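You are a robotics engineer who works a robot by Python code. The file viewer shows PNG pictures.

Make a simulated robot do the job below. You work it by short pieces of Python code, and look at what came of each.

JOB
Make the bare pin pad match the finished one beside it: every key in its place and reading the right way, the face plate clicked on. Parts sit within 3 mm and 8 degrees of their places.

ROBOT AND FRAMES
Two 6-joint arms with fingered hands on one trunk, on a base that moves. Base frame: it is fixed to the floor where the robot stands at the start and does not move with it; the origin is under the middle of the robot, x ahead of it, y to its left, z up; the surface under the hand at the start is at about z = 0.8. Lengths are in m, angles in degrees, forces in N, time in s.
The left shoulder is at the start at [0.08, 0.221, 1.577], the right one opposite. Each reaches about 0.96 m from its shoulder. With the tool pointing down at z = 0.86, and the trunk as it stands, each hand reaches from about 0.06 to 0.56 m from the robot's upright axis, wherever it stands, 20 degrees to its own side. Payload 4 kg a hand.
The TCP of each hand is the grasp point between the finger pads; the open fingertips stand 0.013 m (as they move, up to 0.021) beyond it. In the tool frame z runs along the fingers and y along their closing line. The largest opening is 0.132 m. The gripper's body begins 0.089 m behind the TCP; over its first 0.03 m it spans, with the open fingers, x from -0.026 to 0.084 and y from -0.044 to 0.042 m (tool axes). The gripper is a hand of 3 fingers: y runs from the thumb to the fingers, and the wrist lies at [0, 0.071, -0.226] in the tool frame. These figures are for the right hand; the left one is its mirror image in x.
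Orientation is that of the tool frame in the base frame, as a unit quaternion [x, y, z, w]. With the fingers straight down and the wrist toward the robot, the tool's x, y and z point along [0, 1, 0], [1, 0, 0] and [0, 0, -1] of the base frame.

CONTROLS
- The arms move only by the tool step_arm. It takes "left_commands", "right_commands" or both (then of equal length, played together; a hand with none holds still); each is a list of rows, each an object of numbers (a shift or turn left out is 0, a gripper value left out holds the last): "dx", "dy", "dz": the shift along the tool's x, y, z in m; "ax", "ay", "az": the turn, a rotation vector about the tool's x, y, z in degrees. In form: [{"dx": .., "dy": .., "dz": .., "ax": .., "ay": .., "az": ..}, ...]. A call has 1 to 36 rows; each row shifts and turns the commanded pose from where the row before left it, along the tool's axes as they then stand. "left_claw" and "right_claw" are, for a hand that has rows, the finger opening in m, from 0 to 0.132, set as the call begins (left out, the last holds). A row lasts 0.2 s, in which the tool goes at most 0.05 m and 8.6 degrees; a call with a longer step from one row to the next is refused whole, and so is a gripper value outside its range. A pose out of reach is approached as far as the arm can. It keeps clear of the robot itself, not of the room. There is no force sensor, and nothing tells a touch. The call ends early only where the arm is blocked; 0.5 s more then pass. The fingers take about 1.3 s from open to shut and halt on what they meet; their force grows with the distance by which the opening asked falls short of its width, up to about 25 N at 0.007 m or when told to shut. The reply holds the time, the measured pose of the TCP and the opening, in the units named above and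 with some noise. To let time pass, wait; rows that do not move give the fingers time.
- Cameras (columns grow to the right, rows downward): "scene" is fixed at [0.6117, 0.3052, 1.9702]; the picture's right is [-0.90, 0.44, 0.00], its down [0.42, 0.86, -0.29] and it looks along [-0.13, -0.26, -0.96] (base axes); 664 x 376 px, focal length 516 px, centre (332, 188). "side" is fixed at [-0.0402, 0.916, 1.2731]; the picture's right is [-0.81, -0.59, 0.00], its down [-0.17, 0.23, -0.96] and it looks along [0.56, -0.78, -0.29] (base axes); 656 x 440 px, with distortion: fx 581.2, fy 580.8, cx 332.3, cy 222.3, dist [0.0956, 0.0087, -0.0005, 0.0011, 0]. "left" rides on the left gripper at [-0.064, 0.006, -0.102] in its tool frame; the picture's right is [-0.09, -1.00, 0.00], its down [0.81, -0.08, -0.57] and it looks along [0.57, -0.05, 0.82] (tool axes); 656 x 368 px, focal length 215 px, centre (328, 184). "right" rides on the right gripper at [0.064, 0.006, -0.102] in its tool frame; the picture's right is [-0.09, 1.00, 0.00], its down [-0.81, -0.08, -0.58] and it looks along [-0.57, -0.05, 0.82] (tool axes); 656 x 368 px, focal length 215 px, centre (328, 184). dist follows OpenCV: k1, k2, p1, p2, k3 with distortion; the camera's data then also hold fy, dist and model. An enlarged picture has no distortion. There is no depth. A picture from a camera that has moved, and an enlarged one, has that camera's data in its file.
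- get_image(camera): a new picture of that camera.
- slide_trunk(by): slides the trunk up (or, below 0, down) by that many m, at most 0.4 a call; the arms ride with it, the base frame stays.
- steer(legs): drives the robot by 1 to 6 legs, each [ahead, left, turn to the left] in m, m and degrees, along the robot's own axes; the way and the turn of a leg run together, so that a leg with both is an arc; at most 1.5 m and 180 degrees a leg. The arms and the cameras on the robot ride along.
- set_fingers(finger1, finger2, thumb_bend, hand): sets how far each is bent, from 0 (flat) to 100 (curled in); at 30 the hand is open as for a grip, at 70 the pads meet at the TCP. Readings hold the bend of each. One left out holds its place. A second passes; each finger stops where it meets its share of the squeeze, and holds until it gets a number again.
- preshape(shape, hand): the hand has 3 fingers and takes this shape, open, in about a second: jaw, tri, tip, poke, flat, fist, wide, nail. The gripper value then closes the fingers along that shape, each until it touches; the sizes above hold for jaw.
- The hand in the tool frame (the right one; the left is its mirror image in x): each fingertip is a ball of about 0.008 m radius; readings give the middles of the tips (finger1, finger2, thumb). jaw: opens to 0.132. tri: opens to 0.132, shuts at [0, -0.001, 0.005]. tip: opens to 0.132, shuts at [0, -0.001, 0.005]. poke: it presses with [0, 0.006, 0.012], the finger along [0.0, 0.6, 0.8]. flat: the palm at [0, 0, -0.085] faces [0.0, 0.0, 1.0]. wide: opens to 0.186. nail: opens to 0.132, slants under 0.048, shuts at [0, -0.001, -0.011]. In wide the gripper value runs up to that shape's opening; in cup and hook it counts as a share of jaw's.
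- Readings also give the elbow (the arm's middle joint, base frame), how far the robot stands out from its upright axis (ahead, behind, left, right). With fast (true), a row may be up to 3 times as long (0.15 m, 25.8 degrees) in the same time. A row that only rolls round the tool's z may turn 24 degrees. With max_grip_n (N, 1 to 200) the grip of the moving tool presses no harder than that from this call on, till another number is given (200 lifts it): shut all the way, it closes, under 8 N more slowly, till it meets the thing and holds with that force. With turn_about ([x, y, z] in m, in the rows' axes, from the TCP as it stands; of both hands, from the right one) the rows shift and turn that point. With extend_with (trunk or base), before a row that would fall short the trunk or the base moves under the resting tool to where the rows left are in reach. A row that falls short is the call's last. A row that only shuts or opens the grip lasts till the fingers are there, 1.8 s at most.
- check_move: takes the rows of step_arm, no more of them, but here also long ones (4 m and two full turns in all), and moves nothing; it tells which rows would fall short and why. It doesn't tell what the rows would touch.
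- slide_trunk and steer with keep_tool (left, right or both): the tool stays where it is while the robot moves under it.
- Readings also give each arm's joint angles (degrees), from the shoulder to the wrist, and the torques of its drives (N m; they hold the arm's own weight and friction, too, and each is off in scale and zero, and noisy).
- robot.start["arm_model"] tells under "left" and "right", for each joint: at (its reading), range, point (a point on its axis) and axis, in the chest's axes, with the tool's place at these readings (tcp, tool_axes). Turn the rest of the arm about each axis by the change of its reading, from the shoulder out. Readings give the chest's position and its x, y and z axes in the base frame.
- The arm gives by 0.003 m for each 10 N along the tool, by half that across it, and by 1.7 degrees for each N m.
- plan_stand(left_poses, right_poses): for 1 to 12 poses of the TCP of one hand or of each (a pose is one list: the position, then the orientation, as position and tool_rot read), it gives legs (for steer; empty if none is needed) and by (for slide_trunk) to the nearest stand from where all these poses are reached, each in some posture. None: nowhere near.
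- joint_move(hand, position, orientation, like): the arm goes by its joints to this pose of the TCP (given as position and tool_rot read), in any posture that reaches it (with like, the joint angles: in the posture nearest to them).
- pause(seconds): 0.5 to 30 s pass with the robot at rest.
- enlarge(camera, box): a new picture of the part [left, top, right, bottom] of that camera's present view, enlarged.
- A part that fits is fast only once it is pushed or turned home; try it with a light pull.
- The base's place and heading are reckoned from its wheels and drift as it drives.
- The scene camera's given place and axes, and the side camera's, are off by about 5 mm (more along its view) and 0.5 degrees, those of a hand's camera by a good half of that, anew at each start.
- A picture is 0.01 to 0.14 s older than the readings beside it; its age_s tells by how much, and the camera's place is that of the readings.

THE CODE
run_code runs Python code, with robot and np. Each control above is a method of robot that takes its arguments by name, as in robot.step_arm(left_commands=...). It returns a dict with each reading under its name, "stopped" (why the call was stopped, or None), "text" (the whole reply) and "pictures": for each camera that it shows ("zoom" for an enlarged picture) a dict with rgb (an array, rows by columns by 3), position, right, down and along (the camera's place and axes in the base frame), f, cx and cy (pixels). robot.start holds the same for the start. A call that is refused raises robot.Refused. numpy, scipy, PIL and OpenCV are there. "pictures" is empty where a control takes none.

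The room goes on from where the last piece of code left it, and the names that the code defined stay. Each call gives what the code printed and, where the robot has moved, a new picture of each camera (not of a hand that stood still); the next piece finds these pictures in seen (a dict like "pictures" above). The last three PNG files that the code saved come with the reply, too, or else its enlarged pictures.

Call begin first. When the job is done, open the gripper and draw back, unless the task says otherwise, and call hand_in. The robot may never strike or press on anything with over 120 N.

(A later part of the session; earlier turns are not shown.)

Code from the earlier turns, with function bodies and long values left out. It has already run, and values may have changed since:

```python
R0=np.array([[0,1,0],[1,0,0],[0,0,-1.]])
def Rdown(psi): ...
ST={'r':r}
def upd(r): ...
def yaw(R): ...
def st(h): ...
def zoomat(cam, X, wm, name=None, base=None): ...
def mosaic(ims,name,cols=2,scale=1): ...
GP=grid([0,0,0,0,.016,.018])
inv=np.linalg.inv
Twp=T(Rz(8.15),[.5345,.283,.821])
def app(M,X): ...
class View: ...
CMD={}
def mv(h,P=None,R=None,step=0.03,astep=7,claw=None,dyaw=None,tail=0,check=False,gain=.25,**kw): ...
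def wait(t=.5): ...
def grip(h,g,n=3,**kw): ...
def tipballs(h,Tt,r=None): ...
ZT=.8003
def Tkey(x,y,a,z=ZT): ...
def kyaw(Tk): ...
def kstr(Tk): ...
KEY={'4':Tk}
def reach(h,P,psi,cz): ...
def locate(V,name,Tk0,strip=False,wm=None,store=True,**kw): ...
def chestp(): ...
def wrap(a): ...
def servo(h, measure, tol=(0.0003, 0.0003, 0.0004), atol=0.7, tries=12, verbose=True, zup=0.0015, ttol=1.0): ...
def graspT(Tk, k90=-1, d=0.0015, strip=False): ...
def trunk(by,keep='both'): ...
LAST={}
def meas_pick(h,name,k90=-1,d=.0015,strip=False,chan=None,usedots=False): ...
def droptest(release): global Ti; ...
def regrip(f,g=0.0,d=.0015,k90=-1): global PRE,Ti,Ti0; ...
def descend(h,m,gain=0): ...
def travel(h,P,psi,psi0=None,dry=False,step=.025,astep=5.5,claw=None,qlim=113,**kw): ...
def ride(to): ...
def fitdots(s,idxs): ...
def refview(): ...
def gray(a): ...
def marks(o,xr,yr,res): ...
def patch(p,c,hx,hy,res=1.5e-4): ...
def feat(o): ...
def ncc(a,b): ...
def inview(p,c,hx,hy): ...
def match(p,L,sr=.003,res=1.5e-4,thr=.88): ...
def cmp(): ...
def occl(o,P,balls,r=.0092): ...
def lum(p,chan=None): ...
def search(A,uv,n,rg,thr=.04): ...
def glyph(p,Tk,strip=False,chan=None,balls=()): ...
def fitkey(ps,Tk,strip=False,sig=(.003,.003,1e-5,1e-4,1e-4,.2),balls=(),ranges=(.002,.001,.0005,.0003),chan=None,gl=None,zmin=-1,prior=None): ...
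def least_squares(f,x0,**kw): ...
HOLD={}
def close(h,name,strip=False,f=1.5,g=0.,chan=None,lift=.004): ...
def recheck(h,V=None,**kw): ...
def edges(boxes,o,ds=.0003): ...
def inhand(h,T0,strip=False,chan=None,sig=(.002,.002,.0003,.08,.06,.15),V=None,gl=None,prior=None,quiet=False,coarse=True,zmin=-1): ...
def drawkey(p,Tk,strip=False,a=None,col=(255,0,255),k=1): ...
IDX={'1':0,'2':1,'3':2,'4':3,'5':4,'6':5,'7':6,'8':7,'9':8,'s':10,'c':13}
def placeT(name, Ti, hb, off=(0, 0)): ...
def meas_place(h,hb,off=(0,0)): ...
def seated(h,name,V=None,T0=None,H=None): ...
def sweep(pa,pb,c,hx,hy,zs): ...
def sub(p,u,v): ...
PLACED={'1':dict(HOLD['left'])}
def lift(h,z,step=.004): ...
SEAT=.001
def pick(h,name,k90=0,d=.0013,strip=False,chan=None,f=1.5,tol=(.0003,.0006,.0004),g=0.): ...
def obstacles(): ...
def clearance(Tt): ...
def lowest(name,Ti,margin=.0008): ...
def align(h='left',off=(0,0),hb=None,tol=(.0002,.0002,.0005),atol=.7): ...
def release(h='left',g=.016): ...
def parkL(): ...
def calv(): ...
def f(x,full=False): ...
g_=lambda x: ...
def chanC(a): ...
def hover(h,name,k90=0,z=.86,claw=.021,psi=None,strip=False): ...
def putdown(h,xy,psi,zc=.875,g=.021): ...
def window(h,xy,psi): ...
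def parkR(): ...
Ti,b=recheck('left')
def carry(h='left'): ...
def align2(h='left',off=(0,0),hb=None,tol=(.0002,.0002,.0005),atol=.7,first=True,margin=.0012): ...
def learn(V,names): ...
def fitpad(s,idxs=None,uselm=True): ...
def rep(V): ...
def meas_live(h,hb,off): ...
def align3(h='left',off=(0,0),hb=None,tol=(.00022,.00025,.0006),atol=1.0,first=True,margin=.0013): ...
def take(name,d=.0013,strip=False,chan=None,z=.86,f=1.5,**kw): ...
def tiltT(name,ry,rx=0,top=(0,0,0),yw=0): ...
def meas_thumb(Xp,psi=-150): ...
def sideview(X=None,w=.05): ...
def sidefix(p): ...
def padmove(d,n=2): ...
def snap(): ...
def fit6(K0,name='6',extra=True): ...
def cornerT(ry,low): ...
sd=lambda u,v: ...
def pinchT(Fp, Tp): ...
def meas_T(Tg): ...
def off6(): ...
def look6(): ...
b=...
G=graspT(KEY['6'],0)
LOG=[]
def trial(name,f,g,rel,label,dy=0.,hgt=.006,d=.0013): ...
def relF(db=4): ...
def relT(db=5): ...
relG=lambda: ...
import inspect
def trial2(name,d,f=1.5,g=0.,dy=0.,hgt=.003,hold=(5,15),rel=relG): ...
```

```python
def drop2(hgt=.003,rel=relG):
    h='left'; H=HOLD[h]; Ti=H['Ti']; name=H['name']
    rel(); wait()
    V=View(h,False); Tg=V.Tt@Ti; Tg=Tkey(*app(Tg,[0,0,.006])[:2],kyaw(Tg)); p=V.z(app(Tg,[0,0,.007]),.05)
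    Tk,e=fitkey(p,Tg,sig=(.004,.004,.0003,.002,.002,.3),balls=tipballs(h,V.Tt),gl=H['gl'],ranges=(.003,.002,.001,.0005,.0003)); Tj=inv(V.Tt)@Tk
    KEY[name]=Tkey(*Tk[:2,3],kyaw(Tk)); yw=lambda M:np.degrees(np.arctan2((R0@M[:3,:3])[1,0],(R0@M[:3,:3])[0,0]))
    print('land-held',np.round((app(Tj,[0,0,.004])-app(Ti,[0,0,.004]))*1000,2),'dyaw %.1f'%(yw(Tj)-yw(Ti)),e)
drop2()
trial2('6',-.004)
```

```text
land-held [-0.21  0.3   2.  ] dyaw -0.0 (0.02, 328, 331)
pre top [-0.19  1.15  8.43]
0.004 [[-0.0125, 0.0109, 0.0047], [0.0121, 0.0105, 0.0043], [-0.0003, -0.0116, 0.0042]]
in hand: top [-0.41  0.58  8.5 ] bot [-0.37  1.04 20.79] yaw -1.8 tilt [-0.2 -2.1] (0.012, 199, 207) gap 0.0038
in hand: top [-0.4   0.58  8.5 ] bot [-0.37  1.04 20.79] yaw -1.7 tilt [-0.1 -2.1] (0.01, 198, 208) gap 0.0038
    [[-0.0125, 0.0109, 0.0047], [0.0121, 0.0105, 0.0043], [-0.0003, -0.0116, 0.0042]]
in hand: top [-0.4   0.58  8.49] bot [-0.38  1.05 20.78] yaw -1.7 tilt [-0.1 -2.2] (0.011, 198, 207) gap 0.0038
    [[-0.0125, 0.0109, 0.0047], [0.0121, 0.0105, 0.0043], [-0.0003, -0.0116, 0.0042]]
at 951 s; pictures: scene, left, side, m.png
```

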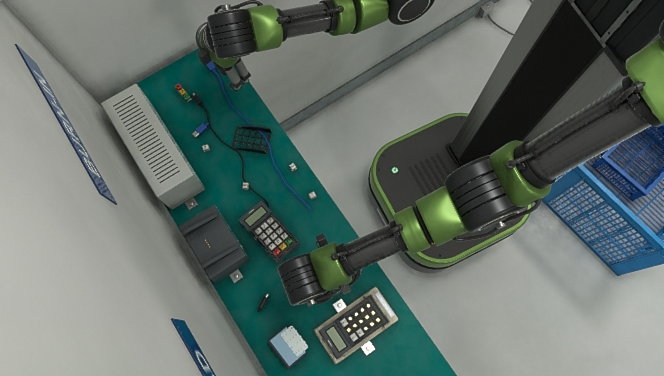

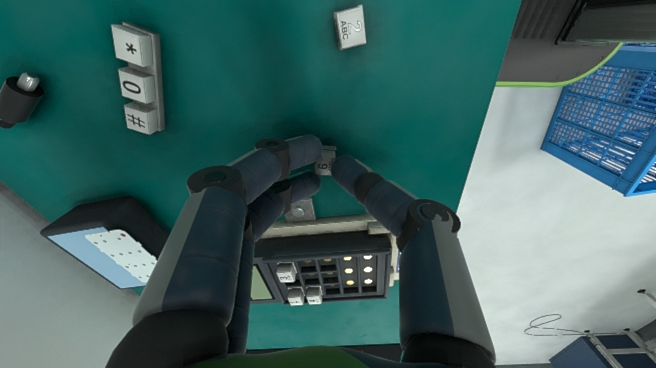

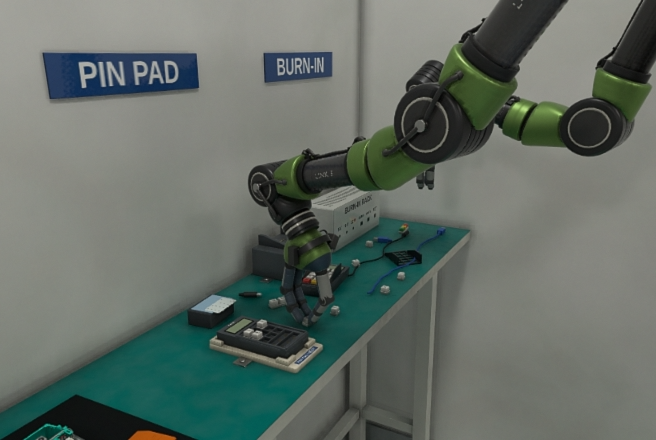

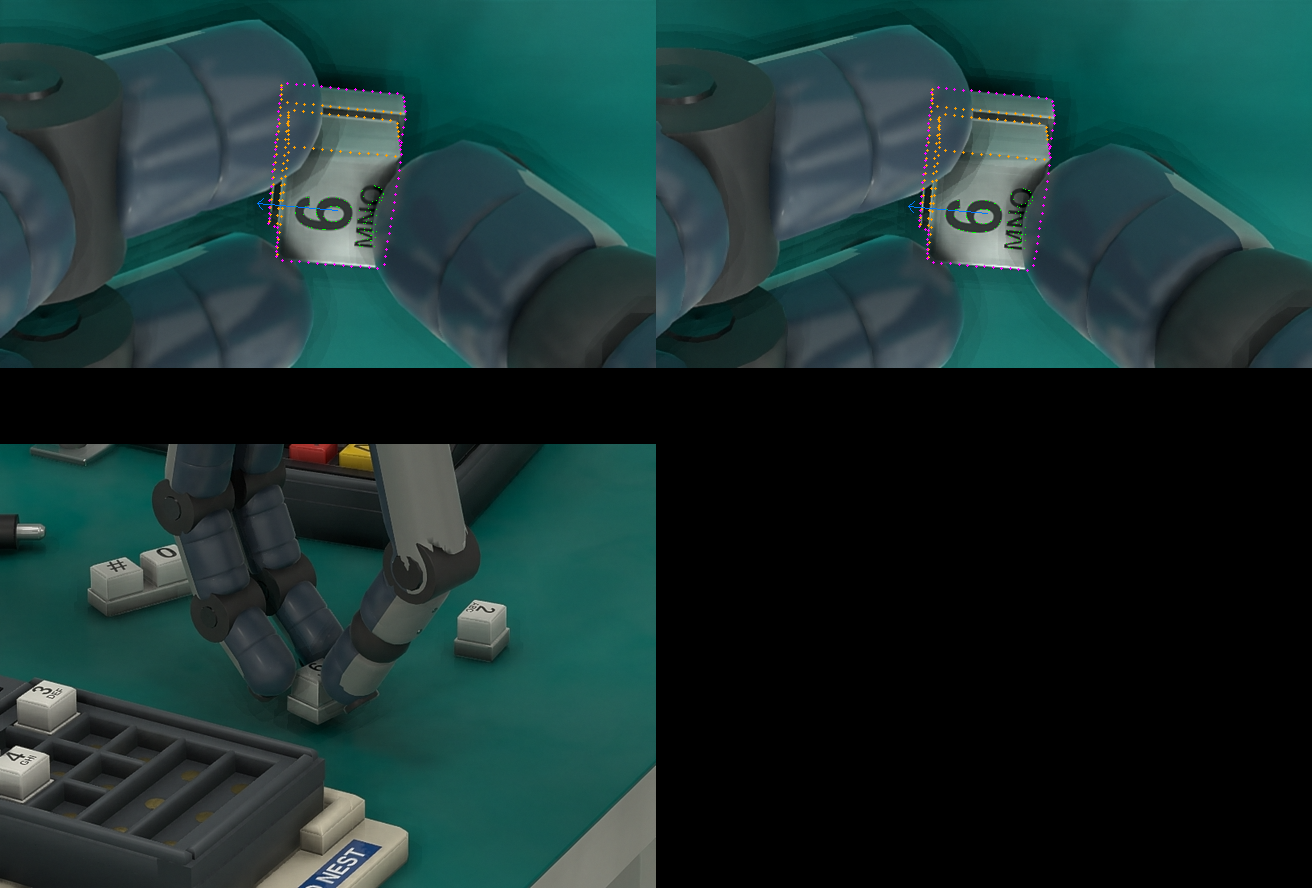

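```python
drop2()
trial2('6',-.0055,hold=(5,10))
```

```text
land-held [0.65 0.48 2.82] dyaw -1.8 (0.021, 367, 370)
pre top [ 0.1   1.04 10.48]
0.0001 [[-0.012, 0.0083, 0.0051], [0.0121, 0.0087, 0.0053], [0.0004, -0.0086, 0.0043]]
in hand: top [-2.41  0.84 10.51] bot [-1.82  1.15 22.79] yaw -0.2 tilt [-2.8 -1.4] (0.008, 52, 108) gap 0.0
in hand: top [-1.04  1.38 10.52] bot [-0.21  1.57 22.79] yaw -4.7 tilt [-3.9 -0.9] (0.034, 61, 76) gap 0.0
    [[-0.012, 0.0083, 0.0051], [0.0117, 0.0067, 0.0053], [-0.0002, -0.0075, 0.0028]]
in hand: top [-1.02  1.37 10.51] bot [-0.19  1.54 22.79] yaw -4.6 tilt [-3.9 -0.8] (0.032, 61, 75) gap 0.0
    [[-0.012, 0.0083, 0.0051], [0.0117, 0.0067, 0.0053], [-0.0002, -0.0075, 0.0028]]
at 987 s; pictures: scene, left, side, m.png
```

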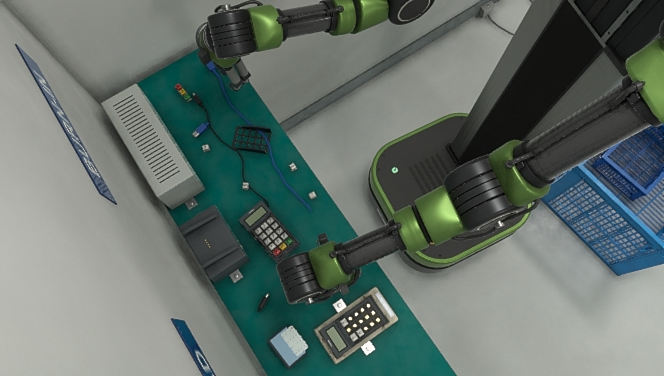

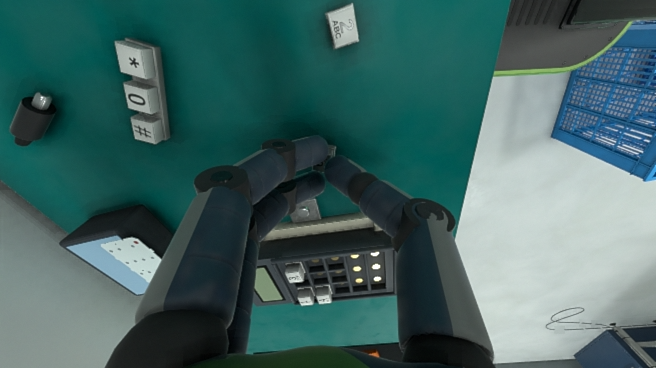

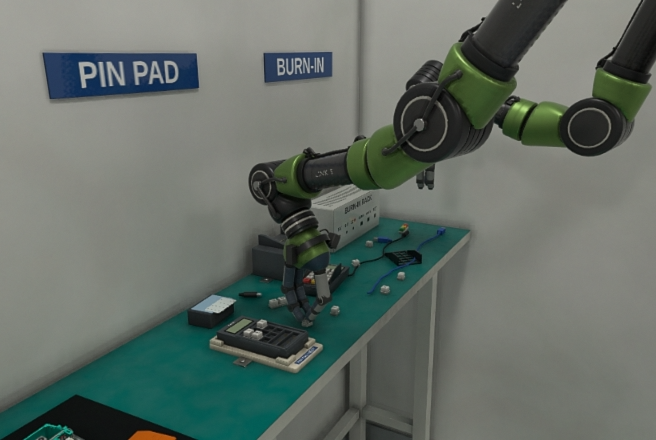

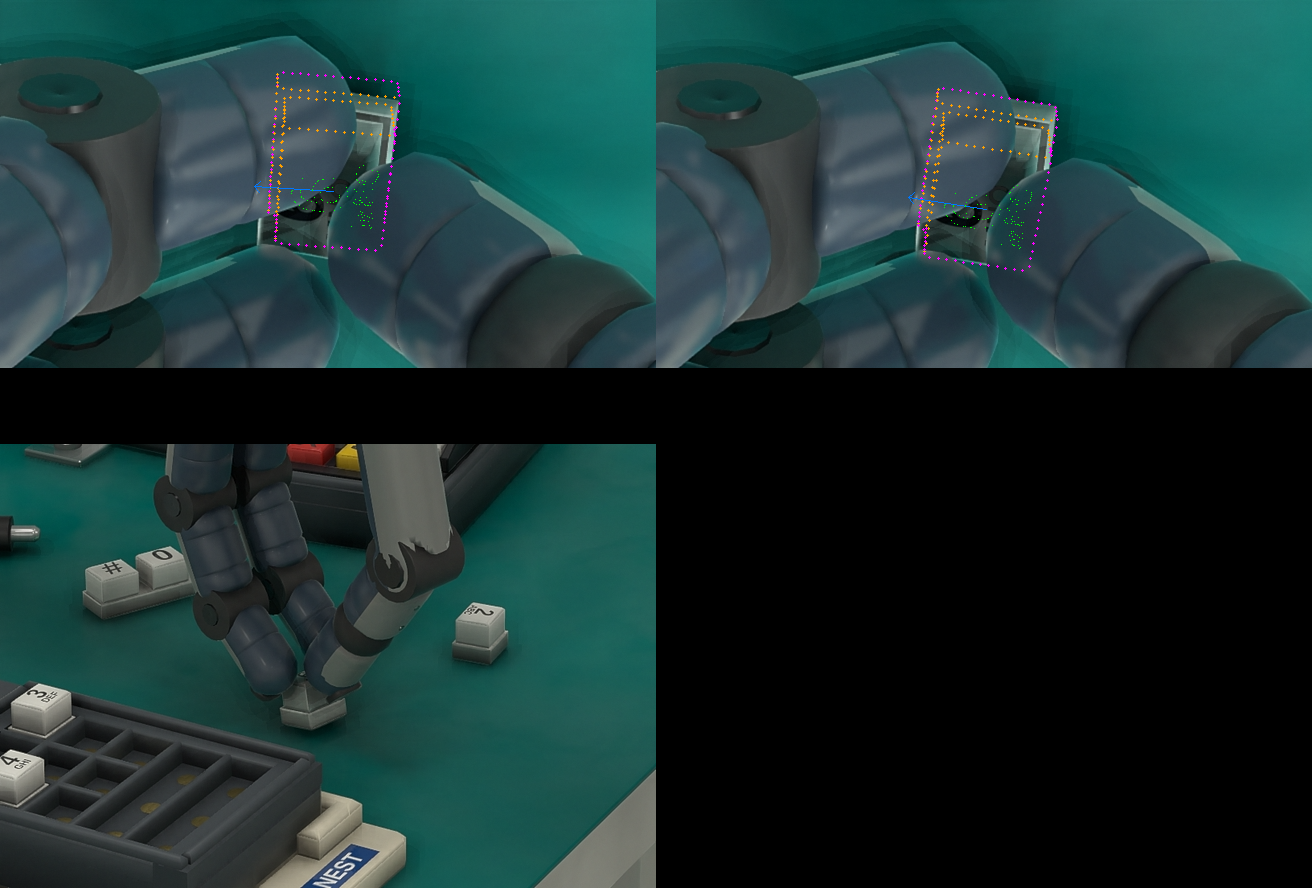

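```python
grip('left',.02,4); wait()
V=View('left',False); Tk,a=locate(V,'6',KEY['6'],ranges=(.003,.002,.001,.0005,.0003))
import copy
def Tin(top,y=.0006): 
    M=inv(graspT(Tkey(0,0,0),0,d=.0048-top))@Tkey(0,0,0); M[1,3]=y; return M
def lowest(name,Ti,margin=.0008):
    for hb in np.arange(.002,.02,.0001):
        if clearance(placeT(name,Ti,hb))>margin: return hb
P0=dict(PLACED)
for order in ('679258cs','679582cs','258679cs'):
    PLACED.clear(); PLACED.update(P0); print(order)
    for n in order:
        print('  ',n,[round(lowest(n,Tin(t),.0005)*1000,1) for t in (.0035,.0065,.0075,.0085)]); PLACED[n]={}
PLACED.clear(); PLACED.update(P0); print(PLACED.keys(),SEAT)
```

```text
6 [539.16 181.87 799.95] yaw -8.4 tilt [-0. -0.] (0.035, 245, 246)
679258cs
   6 [np.float64(9.8), np.float64(6.8), np.float64(5.8), np.float64(4.8)]
   7 [np.float64(9.8), np.float64(6.8), np.float64(5.8), np.float64(4.8)]
   9 [np.float64(9.8), np.float64(6.8), np.float64(5.8), np.float64(4.8)]
   2 [np.float64(10.5), np.float64(7.5), np.float64(6.5), np.float64(5.5)]
   5 [np.float64(11.6), np.float64(8.6), np.float64(7.6), np.float64(6.6)]
   8 [np.float64(11.6), np.float64(8.6), np.float64(7.6), np.float64(6.6)]
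   c [np.float64(6.9), np.float64(3.9), np.float64(2.9), np.float64(2.0)]
   s [np.float64(11.6), np.float64(8.6), np.float64(7.6), np.float64(6.6)]
679582cs
   6 [np.float64(9.8), np.float64(6.8), np.float64(5.8), np.float64(4.8)]
   7 [np.float64(9.8), np.float64(6.8), np.float64(5.8), np.float64(4.8)]
   9 [np.float64(9.8), np.float64(6.8), np.float64(5.8), np.float64(4.8)]
   5 [np.float64(11.6), np.float64(8.6), np.float64(7.6), np.float64(6.6)]
   8 [np.float64(11.6), np.float64(8.6), np.float64(7.6), np.float64(6.6)]
   2 [np.float64(11.4), np.float64(8.4), np.float64(7.4), np.float64(6.4)]
   c [np.float64(6.9), np.float64(3.9), np.float64(2.9), np.float64(2.0)]
   s [np.float64(11.6), np.float64(8.6), np.float64(7.6), np.float64(6.6)]
258679cs
   2 [np.float64(10.5), np.float64(7.5), np.float64(6.5), np.float64(5.5)]
   5 [np.float64(11.6), np.float64(8.6), np.float64(7.6), np.float64(6.6)]
   8 [np.float64(11.6), np.float64(8.6), np.float64(7.6), np.float64(6.6)]
   6 [np.float64(11.6), np.float64(8.6), np.float64(7.6), np.float64(6.6)]
   7 [np.float64(11.6), np.float64(8.6), np.float64(7.6), np.float64(6.6)]
   9 [np.float64(11.6), np.float64(8.6), np.float64(7.6), np.float64(6.6)]
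   c [np.float64(6.9), np.float64(3.9), np.float64(2.9), np.float64(2.0)]
   s [np.float64(11.6), np.float64(8.6), np.float64(7.6), np.float64(6.6)]
dict_keys(['1', '4', '3']) 0.001
at 989 s; pictures: scene, left, side, 2637_zoom.png
```

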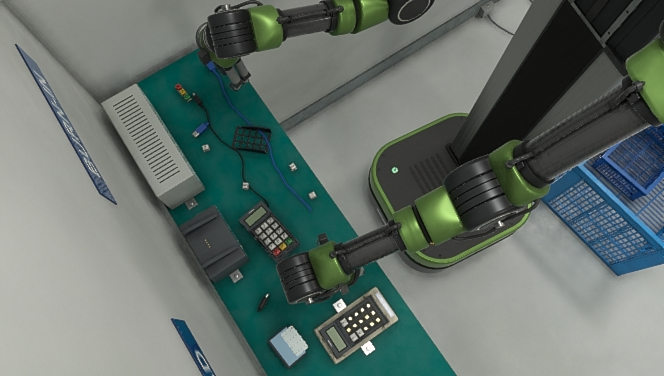

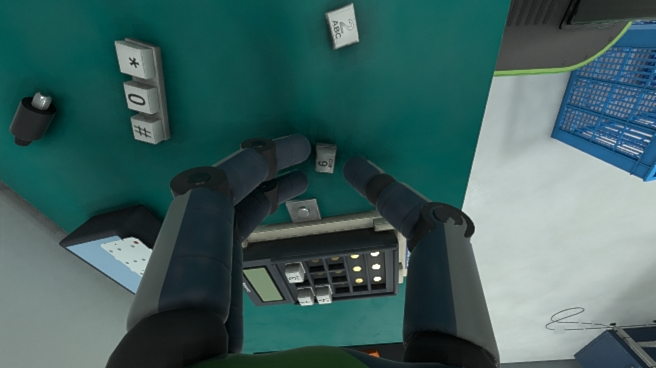

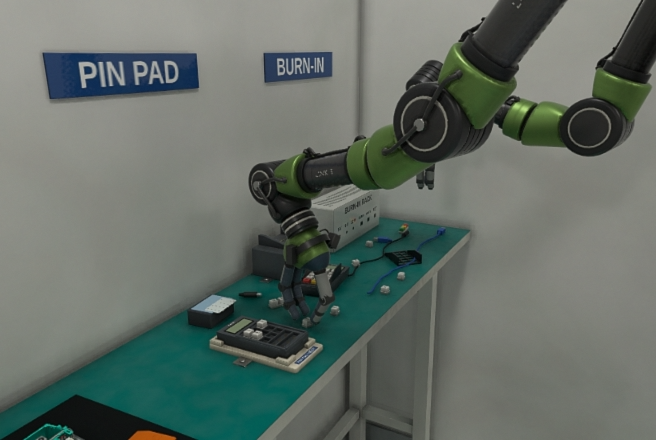

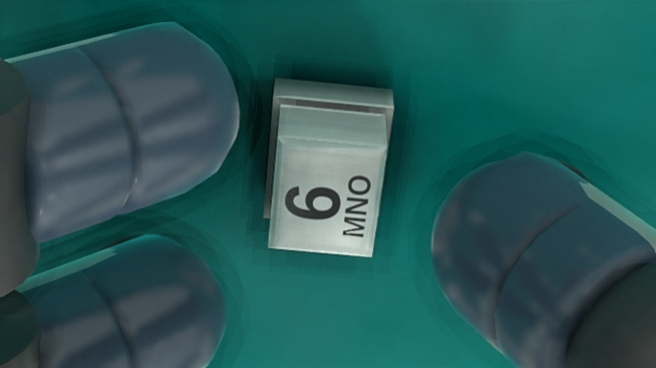

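```python
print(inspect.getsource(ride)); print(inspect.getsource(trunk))
a=pick('left','6',d=-.0035,f=1.5,tol=(.0003,.0005,.0003))
lift('left',.836); wait(); Ti,b=recheck('left'); HOLD['left']['Ti']=Ti; mosaic([a,b],'m1.png')
```

```text
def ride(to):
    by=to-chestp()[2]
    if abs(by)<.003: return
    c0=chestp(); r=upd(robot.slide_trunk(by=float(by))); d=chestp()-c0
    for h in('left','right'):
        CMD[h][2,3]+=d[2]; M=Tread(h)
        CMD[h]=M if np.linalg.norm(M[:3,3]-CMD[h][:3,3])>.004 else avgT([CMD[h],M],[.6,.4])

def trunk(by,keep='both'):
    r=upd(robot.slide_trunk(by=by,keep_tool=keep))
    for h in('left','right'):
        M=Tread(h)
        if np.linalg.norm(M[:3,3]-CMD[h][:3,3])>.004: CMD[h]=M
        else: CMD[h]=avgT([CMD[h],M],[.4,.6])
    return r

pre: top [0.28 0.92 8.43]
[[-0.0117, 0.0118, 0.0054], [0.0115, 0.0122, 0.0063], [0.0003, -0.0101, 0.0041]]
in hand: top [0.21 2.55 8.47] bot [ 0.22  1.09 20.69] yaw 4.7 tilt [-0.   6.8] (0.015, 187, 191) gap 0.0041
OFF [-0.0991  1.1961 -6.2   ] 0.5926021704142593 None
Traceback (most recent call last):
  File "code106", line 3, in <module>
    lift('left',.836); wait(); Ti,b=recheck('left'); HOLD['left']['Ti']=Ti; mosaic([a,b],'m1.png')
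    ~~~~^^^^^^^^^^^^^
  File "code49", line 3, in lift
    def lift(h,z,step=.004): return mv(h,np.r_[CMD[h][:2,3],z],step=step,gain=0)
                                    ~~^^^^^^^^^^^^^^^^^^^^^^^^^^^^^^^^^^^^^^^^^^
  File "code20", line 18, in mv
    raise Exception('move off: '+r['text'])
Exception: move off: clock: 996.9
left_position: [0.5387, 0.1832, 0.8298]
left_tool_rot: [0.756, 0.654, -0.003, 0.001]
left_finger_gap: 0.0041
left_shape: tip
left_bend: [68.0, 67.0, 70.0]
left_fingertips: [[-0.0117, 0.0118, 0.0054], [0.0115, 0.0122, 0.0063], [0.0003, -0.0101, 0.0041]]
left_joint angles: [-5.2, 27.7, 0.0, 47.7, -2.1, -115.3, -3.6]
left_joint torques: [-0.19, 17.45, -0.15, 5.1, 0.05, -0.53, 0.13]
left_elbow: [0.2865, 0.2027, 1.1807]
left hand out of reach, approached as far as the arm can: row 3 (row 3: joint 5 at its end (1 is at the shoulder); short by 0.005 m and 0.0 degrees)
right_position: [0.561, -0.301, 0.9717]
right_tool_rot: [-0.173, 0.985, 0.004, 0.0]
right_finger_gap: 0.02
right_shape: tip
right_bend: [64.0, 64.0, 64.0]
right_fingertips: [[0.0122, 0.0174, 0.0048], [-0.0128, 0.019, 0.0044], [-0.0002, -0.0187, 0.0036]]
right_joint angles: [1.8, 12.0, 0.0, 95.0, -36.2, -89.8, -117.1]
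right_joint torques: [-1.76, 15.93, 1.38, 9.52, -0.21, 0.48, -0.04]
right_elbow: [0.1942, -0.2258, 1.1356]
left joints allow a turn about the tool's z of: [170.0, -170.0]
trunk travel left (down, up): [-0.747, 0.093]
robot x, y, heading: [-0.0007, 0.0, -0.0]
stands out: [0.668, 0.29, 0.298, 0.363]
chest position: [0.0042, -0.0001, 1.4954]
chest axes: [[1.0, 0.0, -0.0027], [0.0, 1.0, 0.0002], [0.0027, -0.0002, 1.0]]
at 997 s; pictures: scene, left, side, 2648_zoom.png, 2652_zoom.png, 2657_zoom.png
```

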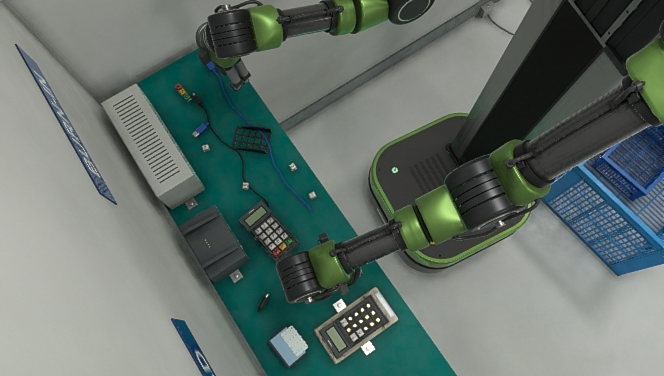

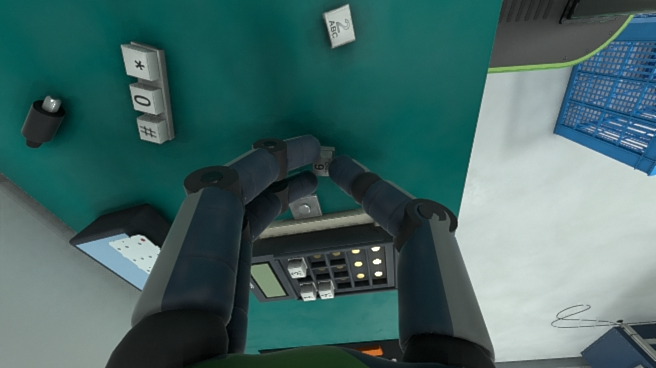

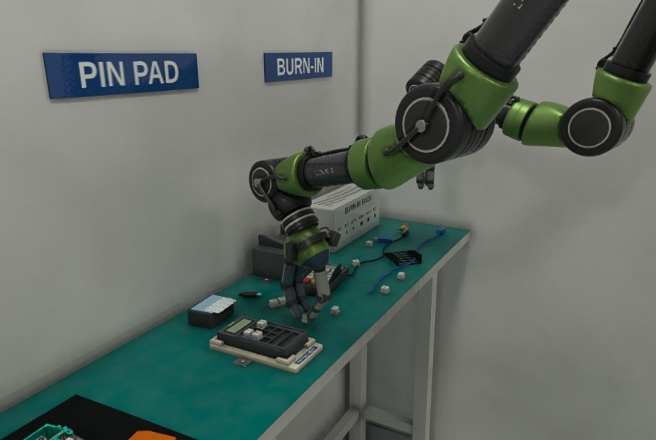

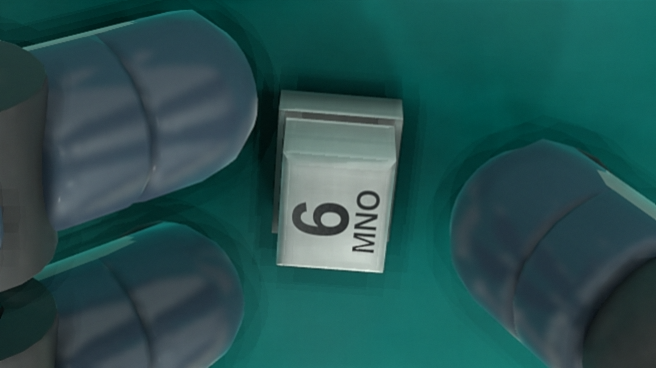

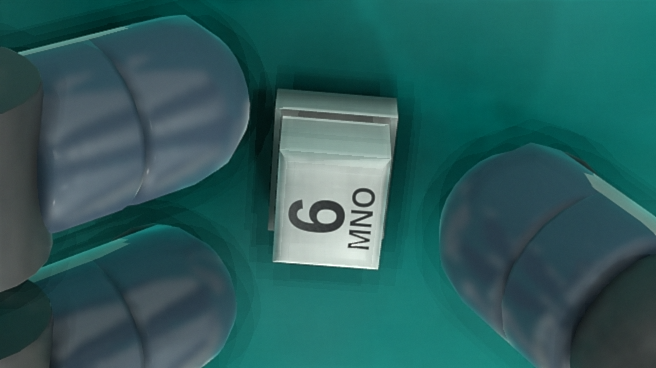

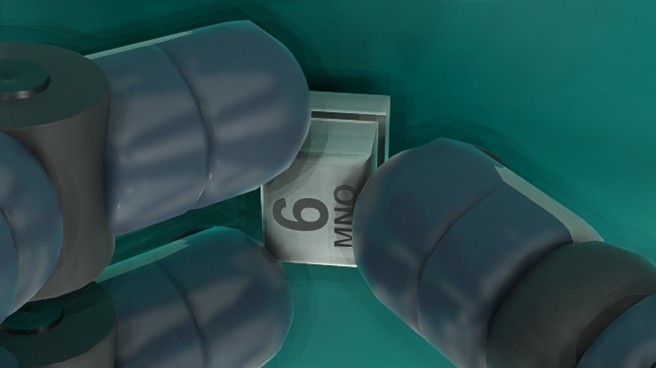

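```python
def quality(Ti):
    Rr=R0@Ti[:3,:3]; return np.degrees(np.arctan2(Rr[1,0],Rr[0,0])),np.degrees(np.hypot(*Ti[:2,2]))
def setback(h='left'):
    H=HOLD[h]; V=View(h,False); zb=(V.Tt@H['Ti'])[2,3]
    mv(h,CMD[h][:3,3]-[0,0,zb-ZT-.0008],step=.002,gain=0); wait(.5); grip(h,.02,4); wait(.5)
    V=View(h,False); Tg=V.Tt@H['Ti']; locate(V,H['name'],Tkey(*Tg[:2,3],kyaw(Tg)),H['strip'],chan=H['chan'],ranges=(.003,.002,.001,.0005,.0003))
def pick2(name,d=-.0035,strip=False,chan=None,f=1.5,dy=0.,tries=6,tmax=2.6,ymax=3.5,h='left',k90=0):
    for k in range(tries):
        m0=meas_pick(h,name,k90=k90,d=d,strip=strip,chan=chan)
        def m():
            a,b=m0(); b[:3,3]-=b[:3,1]*dy; return a,b
        descend(h,m)
        if not servo(h,m,tol=(.0003,.0003,.0003),tries=25,verbose=False): raise Exception('no align')
        a=close(h,name,strip,f=f,chan=chan,lift=.003); yw,tl=quality(HOLD[h]['Ti']); e=LAST['e']
        if abs(yw)<ymax and tl<tmax and e[1]>.75*e[2] and ST['r'][h+'_finger_gap']>.002: mosaic([a],'m1.png'); return True
        setback(h)
    return False
setback(); print(pick2('6'))
```

```text
6 [541.03 182.29 800.3 ] yaw -4.4 tilt [-0. -0.] (0.03, 178, 206)
pre: top [0.13 1.12 8.57]
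[[-0.0126, 0.0051, 0.0049], [0.0119, 0.0085, 0.0059], [0.0003, -0.0063, 0.0034]]
numpy/_core/fromnumeric.py:3860: RuntimeWarning: Mean of empty slice.
  return _methods._mean(a, axis=axis, dtype=dtype,
numpy/_core/_methods.py:144: RuntimeWarning: invalid value encountered in scalar divide
  ret = ret.dtype.type(ret / rcount)
in hand: top [0.13 1.12 8.57] bot [ 0.08  1.09 20.87] yaw 0.1 tilt [0.2 0.1] (nan, 0, 22) gap 0.0003
6 [541.49 183.08 800.3 ] yaw -3.7 tilt [ 0. -0.] (0.032, 206, 207)
pre: top [0.   1.15 8.17]
[[-0.0121, 0.0109, 0.0048], [0.0117, 0.01, 0.005], [-0.0001, -0.0106, 0.0047]]
in hand: top [-0.14  0.9   8.21] bot [-0.17  0.92 20.51] yaw 1.5 tilt [ 0.1 -0.1] (0.009, 152, 159) gap 0.0065
True
at 1065 s; pictures: scene, left, side, m1.png
```

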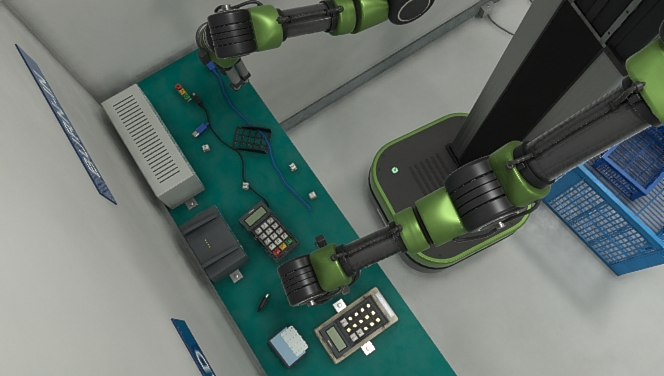

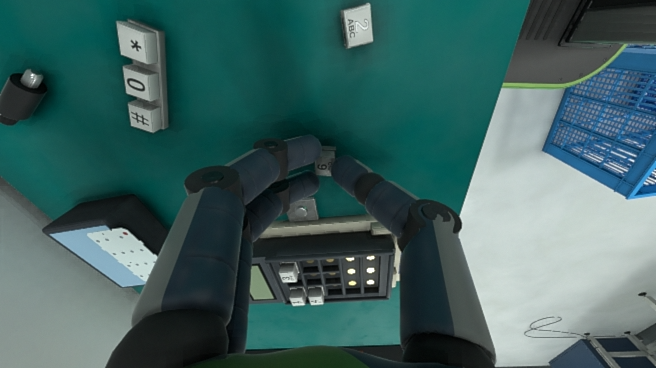

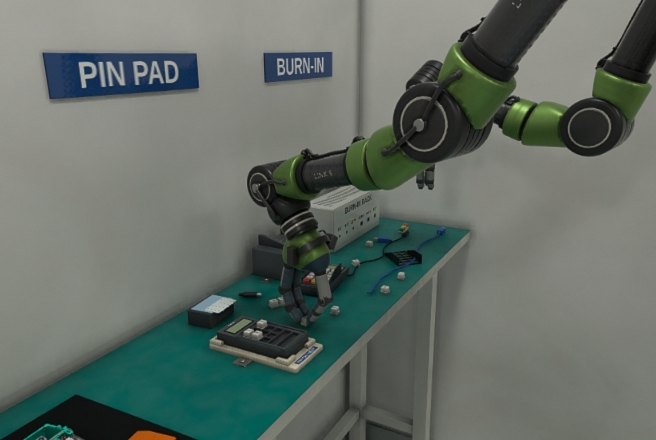

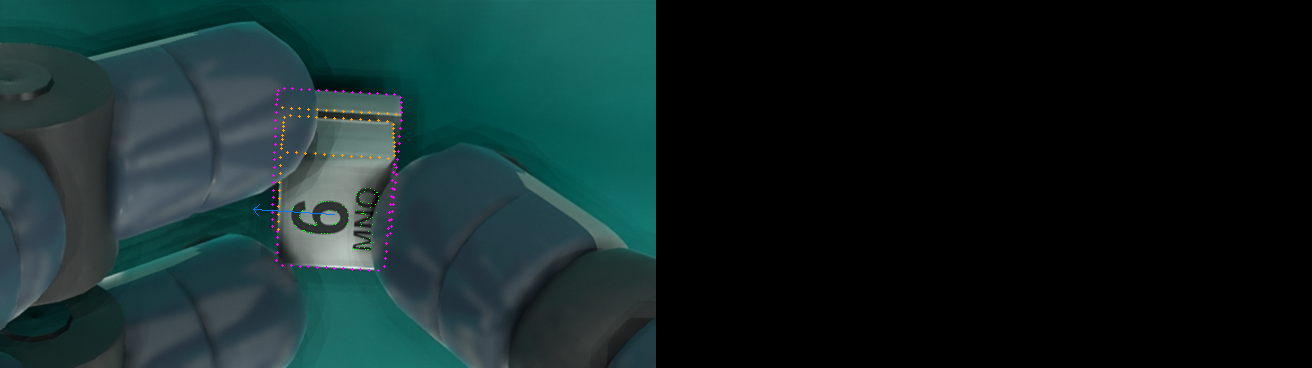

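```python
carry(); Ti,a=recheck('left'); HOLD['left']['Ti']=Ti
print(align3(off=(.0001,.0002),hb=.012,tol=(.0004,.0004,.0008)))
def keyoff(h='left',q=False):
    H=HOLD[h]; V=View(h); Ti,a=recheck(h,V,quiet=True); LAST['a']=a; LAST['Ti']=Ti; LAST['V']=V
    Tk=inv(Twp)@V.Tt@Ti; Tk[:3,3]-=GP[IDX[H['name']]]
    if not q: print('key off well',kstr(Tk),'| top in hand',np.round(app(Ti,[0,0,.0123])*1000,2),LAST['e'],V.n,round(V.err,3),'chest',chestp()[2],'gap',ST['r'][h+'_finger_gap'])
    return Tk
def tstep(by):
    c0=chestp(); upd(robot.slide_trunk(by=float(by))); wait(.5)
    for h in('left','right'): CMD[h][2,3]+=by
keyoff(); keyoff()
for by in (-.002,-.001,.003,-.0025):
    tstep(by); keyoff()
```

```text
Traceback (most recent call last):
  File "code108", line 1, in <module>
    carry(); Ti,a=recheck('left'); HOLD['left']['Ti']=Ti
    ~~~~~^^
  File "code65", line 10, in carry
    travel(h,G[:3,3],pg); wait()
    ~~~~~~^^^^^^^^^^^^^^
  File "code34", line 18, in travel
    if tl[-1]>2.5 or tl[0]>2.5: raise Exception('ends need lean %s'%tl)
                                ^^^^^^^^^^^^^^^^^^^^^^^^^^^^^^^^^^^^^^^
Exception: ends need lean [5. 9. 9. 6. 2.]
at 1067 s; pictures: scene, right, left, side
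```

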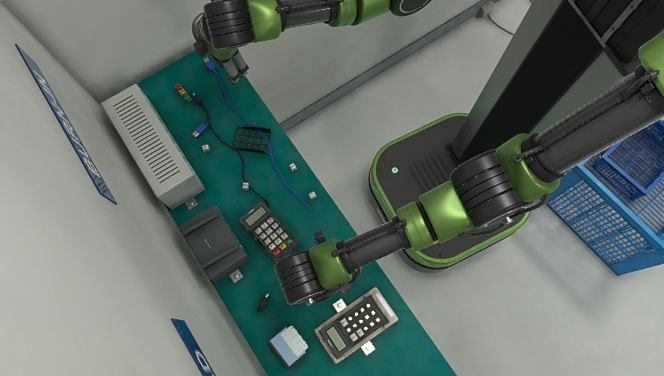

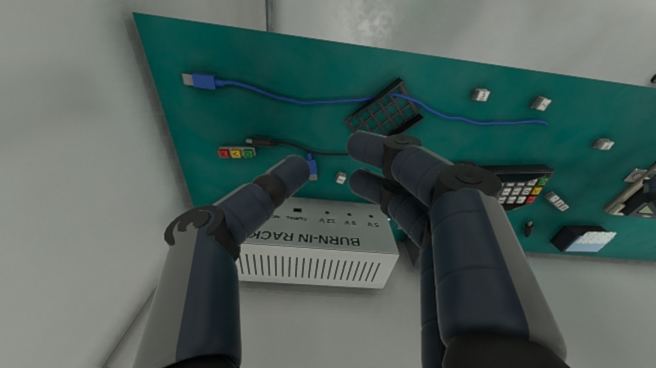

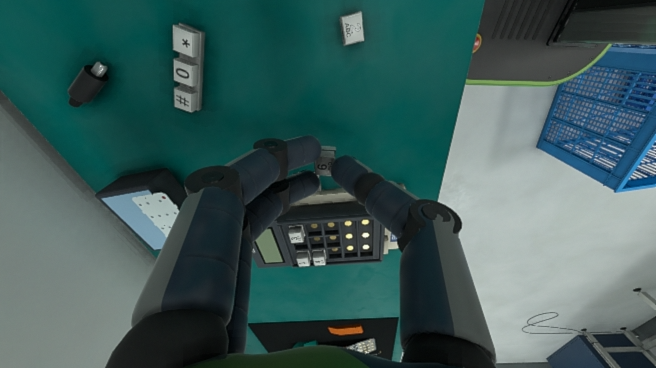

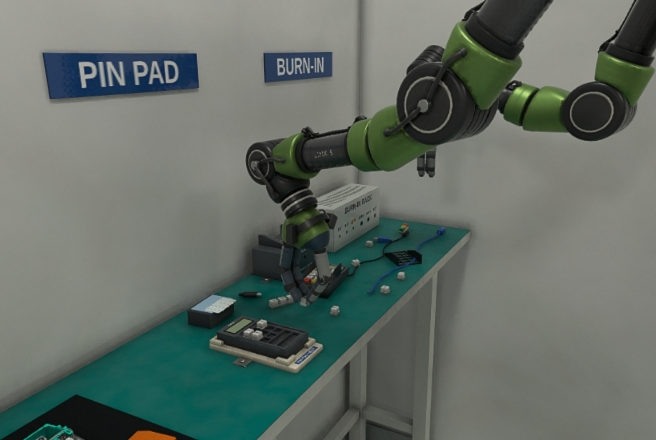

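```python
st('left')
print(window('left',CMD['left'][:2,3],yaw(CMD['left'][:3,:3])))
for n in '679258cs':
    G=placeT(n,HOLD['left']['Ti'],.005); print(n,np.round(G[:3,3],4),window('left',G[:2,3],8))
```

```text
left [0.5423 0.1826 0.8629] yaw -3.49 z [ 0.0084 -0.0031 -1.    ] gap 0.0065 q [-4.6, 27.1, 0.0, 49.6, 0.7, -116.1, 1.1] chest [0.0043, 0.0012, 1.5212] t 1067.5
(0.67, 0.7)
6 [0.552  0.2675 0.8465] (0.66, 0.69)
7 [0.531  0.3009 0.8465] (0.67, 0.71)
9 [0.5361 0.2652 0.8465] (0.67, 0.71)
2 [0.5652 0.2876 0.8465] (0.65, 0.67)
5 [0.5494 0.2853 0.8465] (0.66, 0.69)
8 [0.5336 0.2831 0.8465] (0.68, 0.71)
c [0.5019 0.2785 0.8465] (0.69, 0.74)
s [0.5177 0.2808 0.8465] (0.69, 0.72)
at 1067 s; pictures: none, as the robot has not moved
```

```python
DZ={'6':.676,'7':.69,'9':.69,'2':.661,'5':.676,'8':.693,'c':.71,'s':.703}
def keyoff(h='left',q=False):
    H=HOLD[h]; V=View(h); Ti,a=recheck(h,V,quiet=True); LAST['a']=a; LAST['Ti']=Ti; LAST['V']=V
    Tk=inv(Twp)@V.Tt@Ti; Tk[:3,3]-=GP[IDX[H['name']]]
    if not q: print('key off well',kstr(Tk),'| top in hand',np.round(app(Ti,[0,0,.0123])*1000,2),LAST['e'],V.n,round(V.err,3),'chest',chestp()[2],'gap',ST['r'][h+'_finger_gap'])
    return Tk
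def tstep(by):
    c0=chestp(); upd(robot.slide_trunk(by=float(by))); wait(.5)
    for h in('left','right'): CMD[h][2,3]+=by
trunk(.016); st('left')
G=placeT('6',HOLD['left']['Ti'],.0185); travel('left',G[:3,3],yaw(G[:3,:3])); wait(); st('left')
keyoff(); keyoff()
for by in (-.003,-.001,-.002,.002,-.0025):
    tstep(by); keyoff()
```

```text
left [0.5423 0.1826 0.8629] yaw -3.49 z [ 0.0084 -0.0031 -1.    ] gap 0.0065 q [-4.6, 27.2, 0.0, 49.5, 0.7, -116.1, 1.1] chest [0.0043, 0.0012, 1.5212] t 1067.9
Traceback (most recent call last):
  File "code110", line 11, in <module>
    G=placeT('6',HOLD['left']['Ti'],.0185); travel('left',G[:3,3],yaw(G[:3,:3])); wait(); st('left')
                                            ~~~~~~^^^^^^^^^^^^^^^^^^^^^^^^^^^^^^
  File "code34", line 18, in travel
    if tl[-1]>2.5 or tl[0]>2.5: raise Exception('ends need lean %s'%tl)
                                ^^^^^^^^^^^^^^^^^^^^^^^^^^^^^^^^^^^^^^^
Exception: ends need lean [5. 9. 9. 6. 2.]
at 1068 s; pictures: scene, side
```

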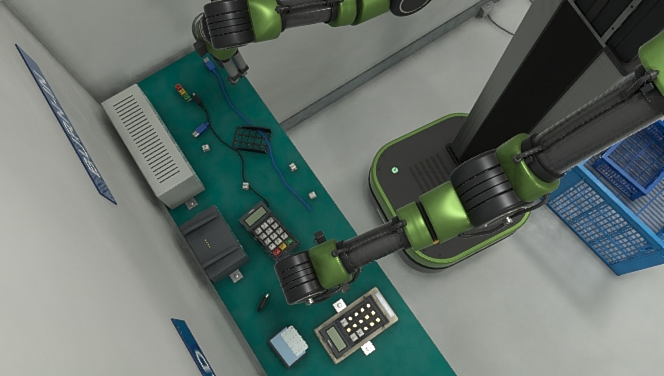

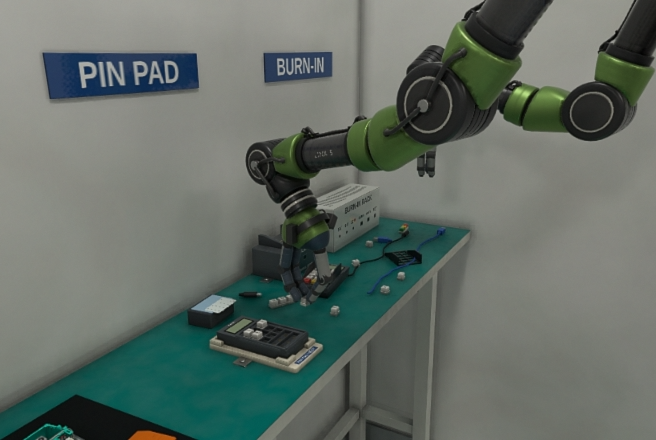

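```python
print(ST['r']['text'][:300])
ride(chestp()[2]+.016); lift('left',.861); wait(); st('left')
G=placeT('6',HOLD['left']['Ti'],.0185); travel('left',G[:3,3],yaw(G[:3,:3])); wait(); st('left')
keyoff(); keyoff()
for by in (-.003,-.001,-.002,.002,-.0025):
    tstep(by); keyoff()
```

```text
clock: 1067.9
left_position: [0.5423, 0.1826, 0.8629]
left_tool_rot: [0.728, 0.685, 0.002, 0.004]
left_finger_gap: 0.0065
left_shape: tip
left_bend: [68.0, 68.0, 68.0]
left_fingertips: [[-0.0121, 0.0109, 0.0048], [0.0117, 0.01, 0.005], [-0.0001, -0.0106, 0.0047]]
left_joint angles: [-4.6, 27.2, 0.0,
left [0.5424 0.1837 0.8632] yaw -3.73 z [ 0.0057 -0.0002 -1.    ] gap 0.0065 q [-4.6, 29.1, 0.0, 43.3, 0.7, -111.9, 1.1] chest [0.0041, 0.0006, 1.5405] t 1070.5
left [0.5533 0.2709 0.86  ] yaw 6.49 z [-0.0028 -0.0002 -1.    ] gap 0.0065 q [6.0, 34.1, 0.0, 33.9, 0.3, -108.1, 0.5] chest [0.003, -0.0001, 1.5404] t 1072.5
key off well [ 2.49  3.25 18.49] yaw -0.9 tilt [-0.2  0.4] | top in hand [-0.19  0.95  8.17] (0.015, 156, 162) (4, 11) 0.126 chest 1.5404 gap 0.0065
key off well [ 2.49  3.23 18.5 ] yaw -0.9 tilt [-0.3  0.4] | top in hand [-0.2   0.94  8.16] (0.015, 155, 161) (4, 11) 0.128 chest 1.5404 gap 0.0065
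key off well [ 2.6   2.83 16.22] yaw -0.8 tilt [-0.2  0.2] | top in hand [-0.22  0.94  8.11] (0.012, 155, 159) (4, 11) 0.143 chest 1.5375 gap 0.0065
key off well [ 2.68  3.58 14.83] yaw 0.2 tilt [0.5 0.1] | top in hand [-0.19  0.94  8.17] (0.012, 154, 158) (4, 11) 0.121 chest 1.5375 gap 0.0065
key off well [ 2.88  3.23 12.51] yaw -0.2 tilt [ 0.2 -0.1] | top in hand [-0.19  0.94  8.18] (0.009, 152, 159) (4, 10) 0.147 chest 1.5341 gap 0.0065
key off well [ 2.62  3.01 14.66] yaw -0.9 tilt [-0.3  0.1] | top in hand [-0.22  0.94  8.13] (0.011, 156, 161) (4, 11) 0.157 chest 1.5353 gap 0.0065
key off well [ 2.76  2.69 12.36] yaw -0.8 tilt [-0.2 -0. ] | top in hand [-0.21  0.94  8.14] (0.011, 157, 160) (4, 10) 0.125 chest 1.5335 gap 0.0065
at 1079 s; pictures: scene, right, left, side, 2884_zoom.png, 2885_zoom.png, 2886_zoom.png
```

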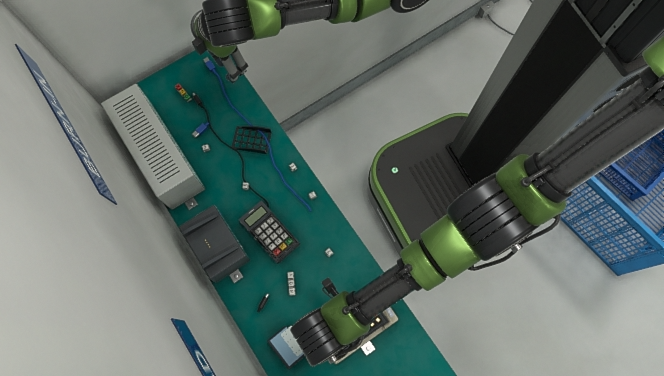

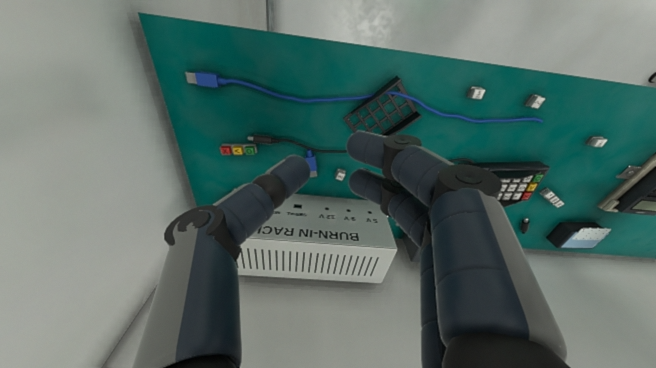

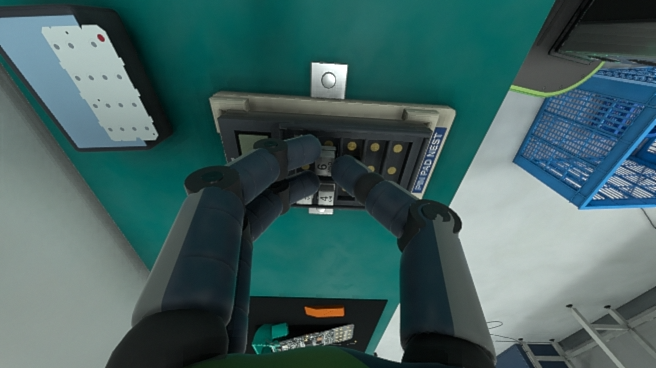

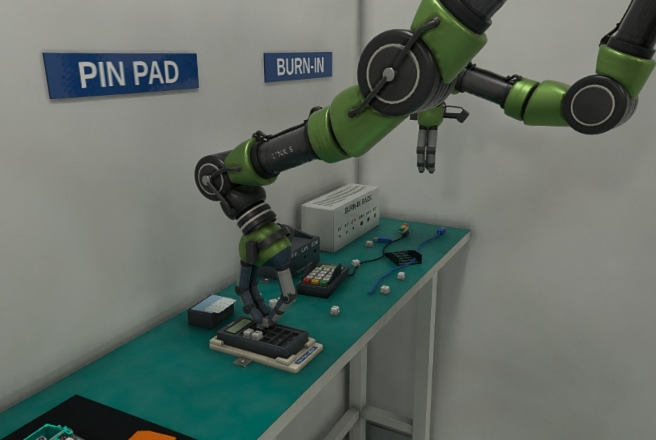

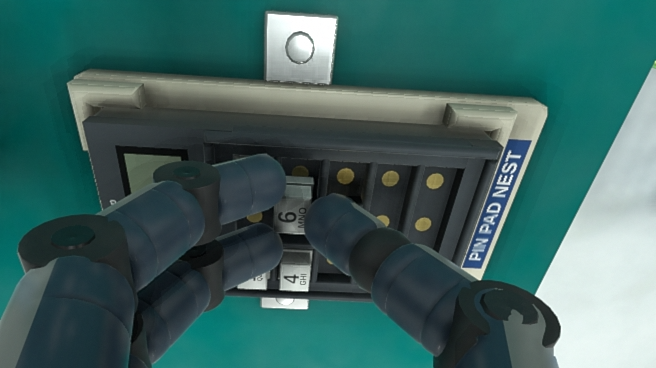

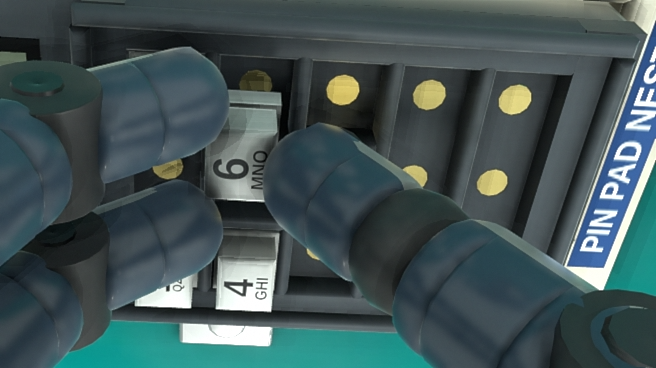

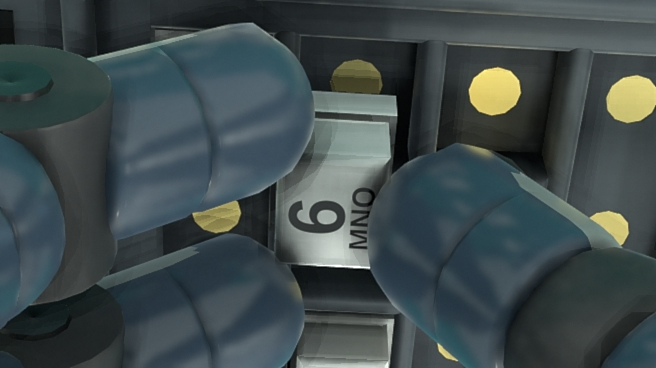

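```python
H=HOLD['left']; H['Ti']=LAST['Ti']
print(align3(off=(.0,.0001),hb=.0082,tol=(.0002,.0002,.0005)))
Tk=keyoff(); print('lowest',lowest('6',H['Ti'],.0005))
```

```text
hb 0.0082
  weak fit (0.028, 62, 146)
  weak fit (0.05, 79, 166)
  weak fit (0.038, 26, 127)
  weak fit (0.06, 62, 179)
  slip 0.28
  weak fit (0.014, 57, 140)
  slip 0.29
  weak fit (0.016, 95, 154)
  weak fit (0.049, 33, 133)
  weak fit (0.014, 29, 133)
  weak fit (0.017, 60, 140)
  weak fit (0.081, 64, 204)
  weak fit (0.018, 83, 146)
False (3, 9) 0.158 key off its well [ 0.3  -1.36  7.61] yaw 0.1 tilt [-1.4  0.1] at 3mm [ 0.23 -1.35 10.61] [[-0.0121, 0.0109, 0.0048], [0.0117, 0.01, 0.005], [-0.0001, -0.0106, 0.0047]] (0.018, 83, 146)
False
key off well [-0.22  0.48  7.72] yaw 1.4 tilt [1.1 2.4] | top in hand [2.07 0.94 8.11] (0.016, 83, 146) (3, 9) 0.152 chest 1.5335 gap 0.0065
lowest 0.0051999999999999946
at 1124 s; pictures: scene, left, side, m0.png
```

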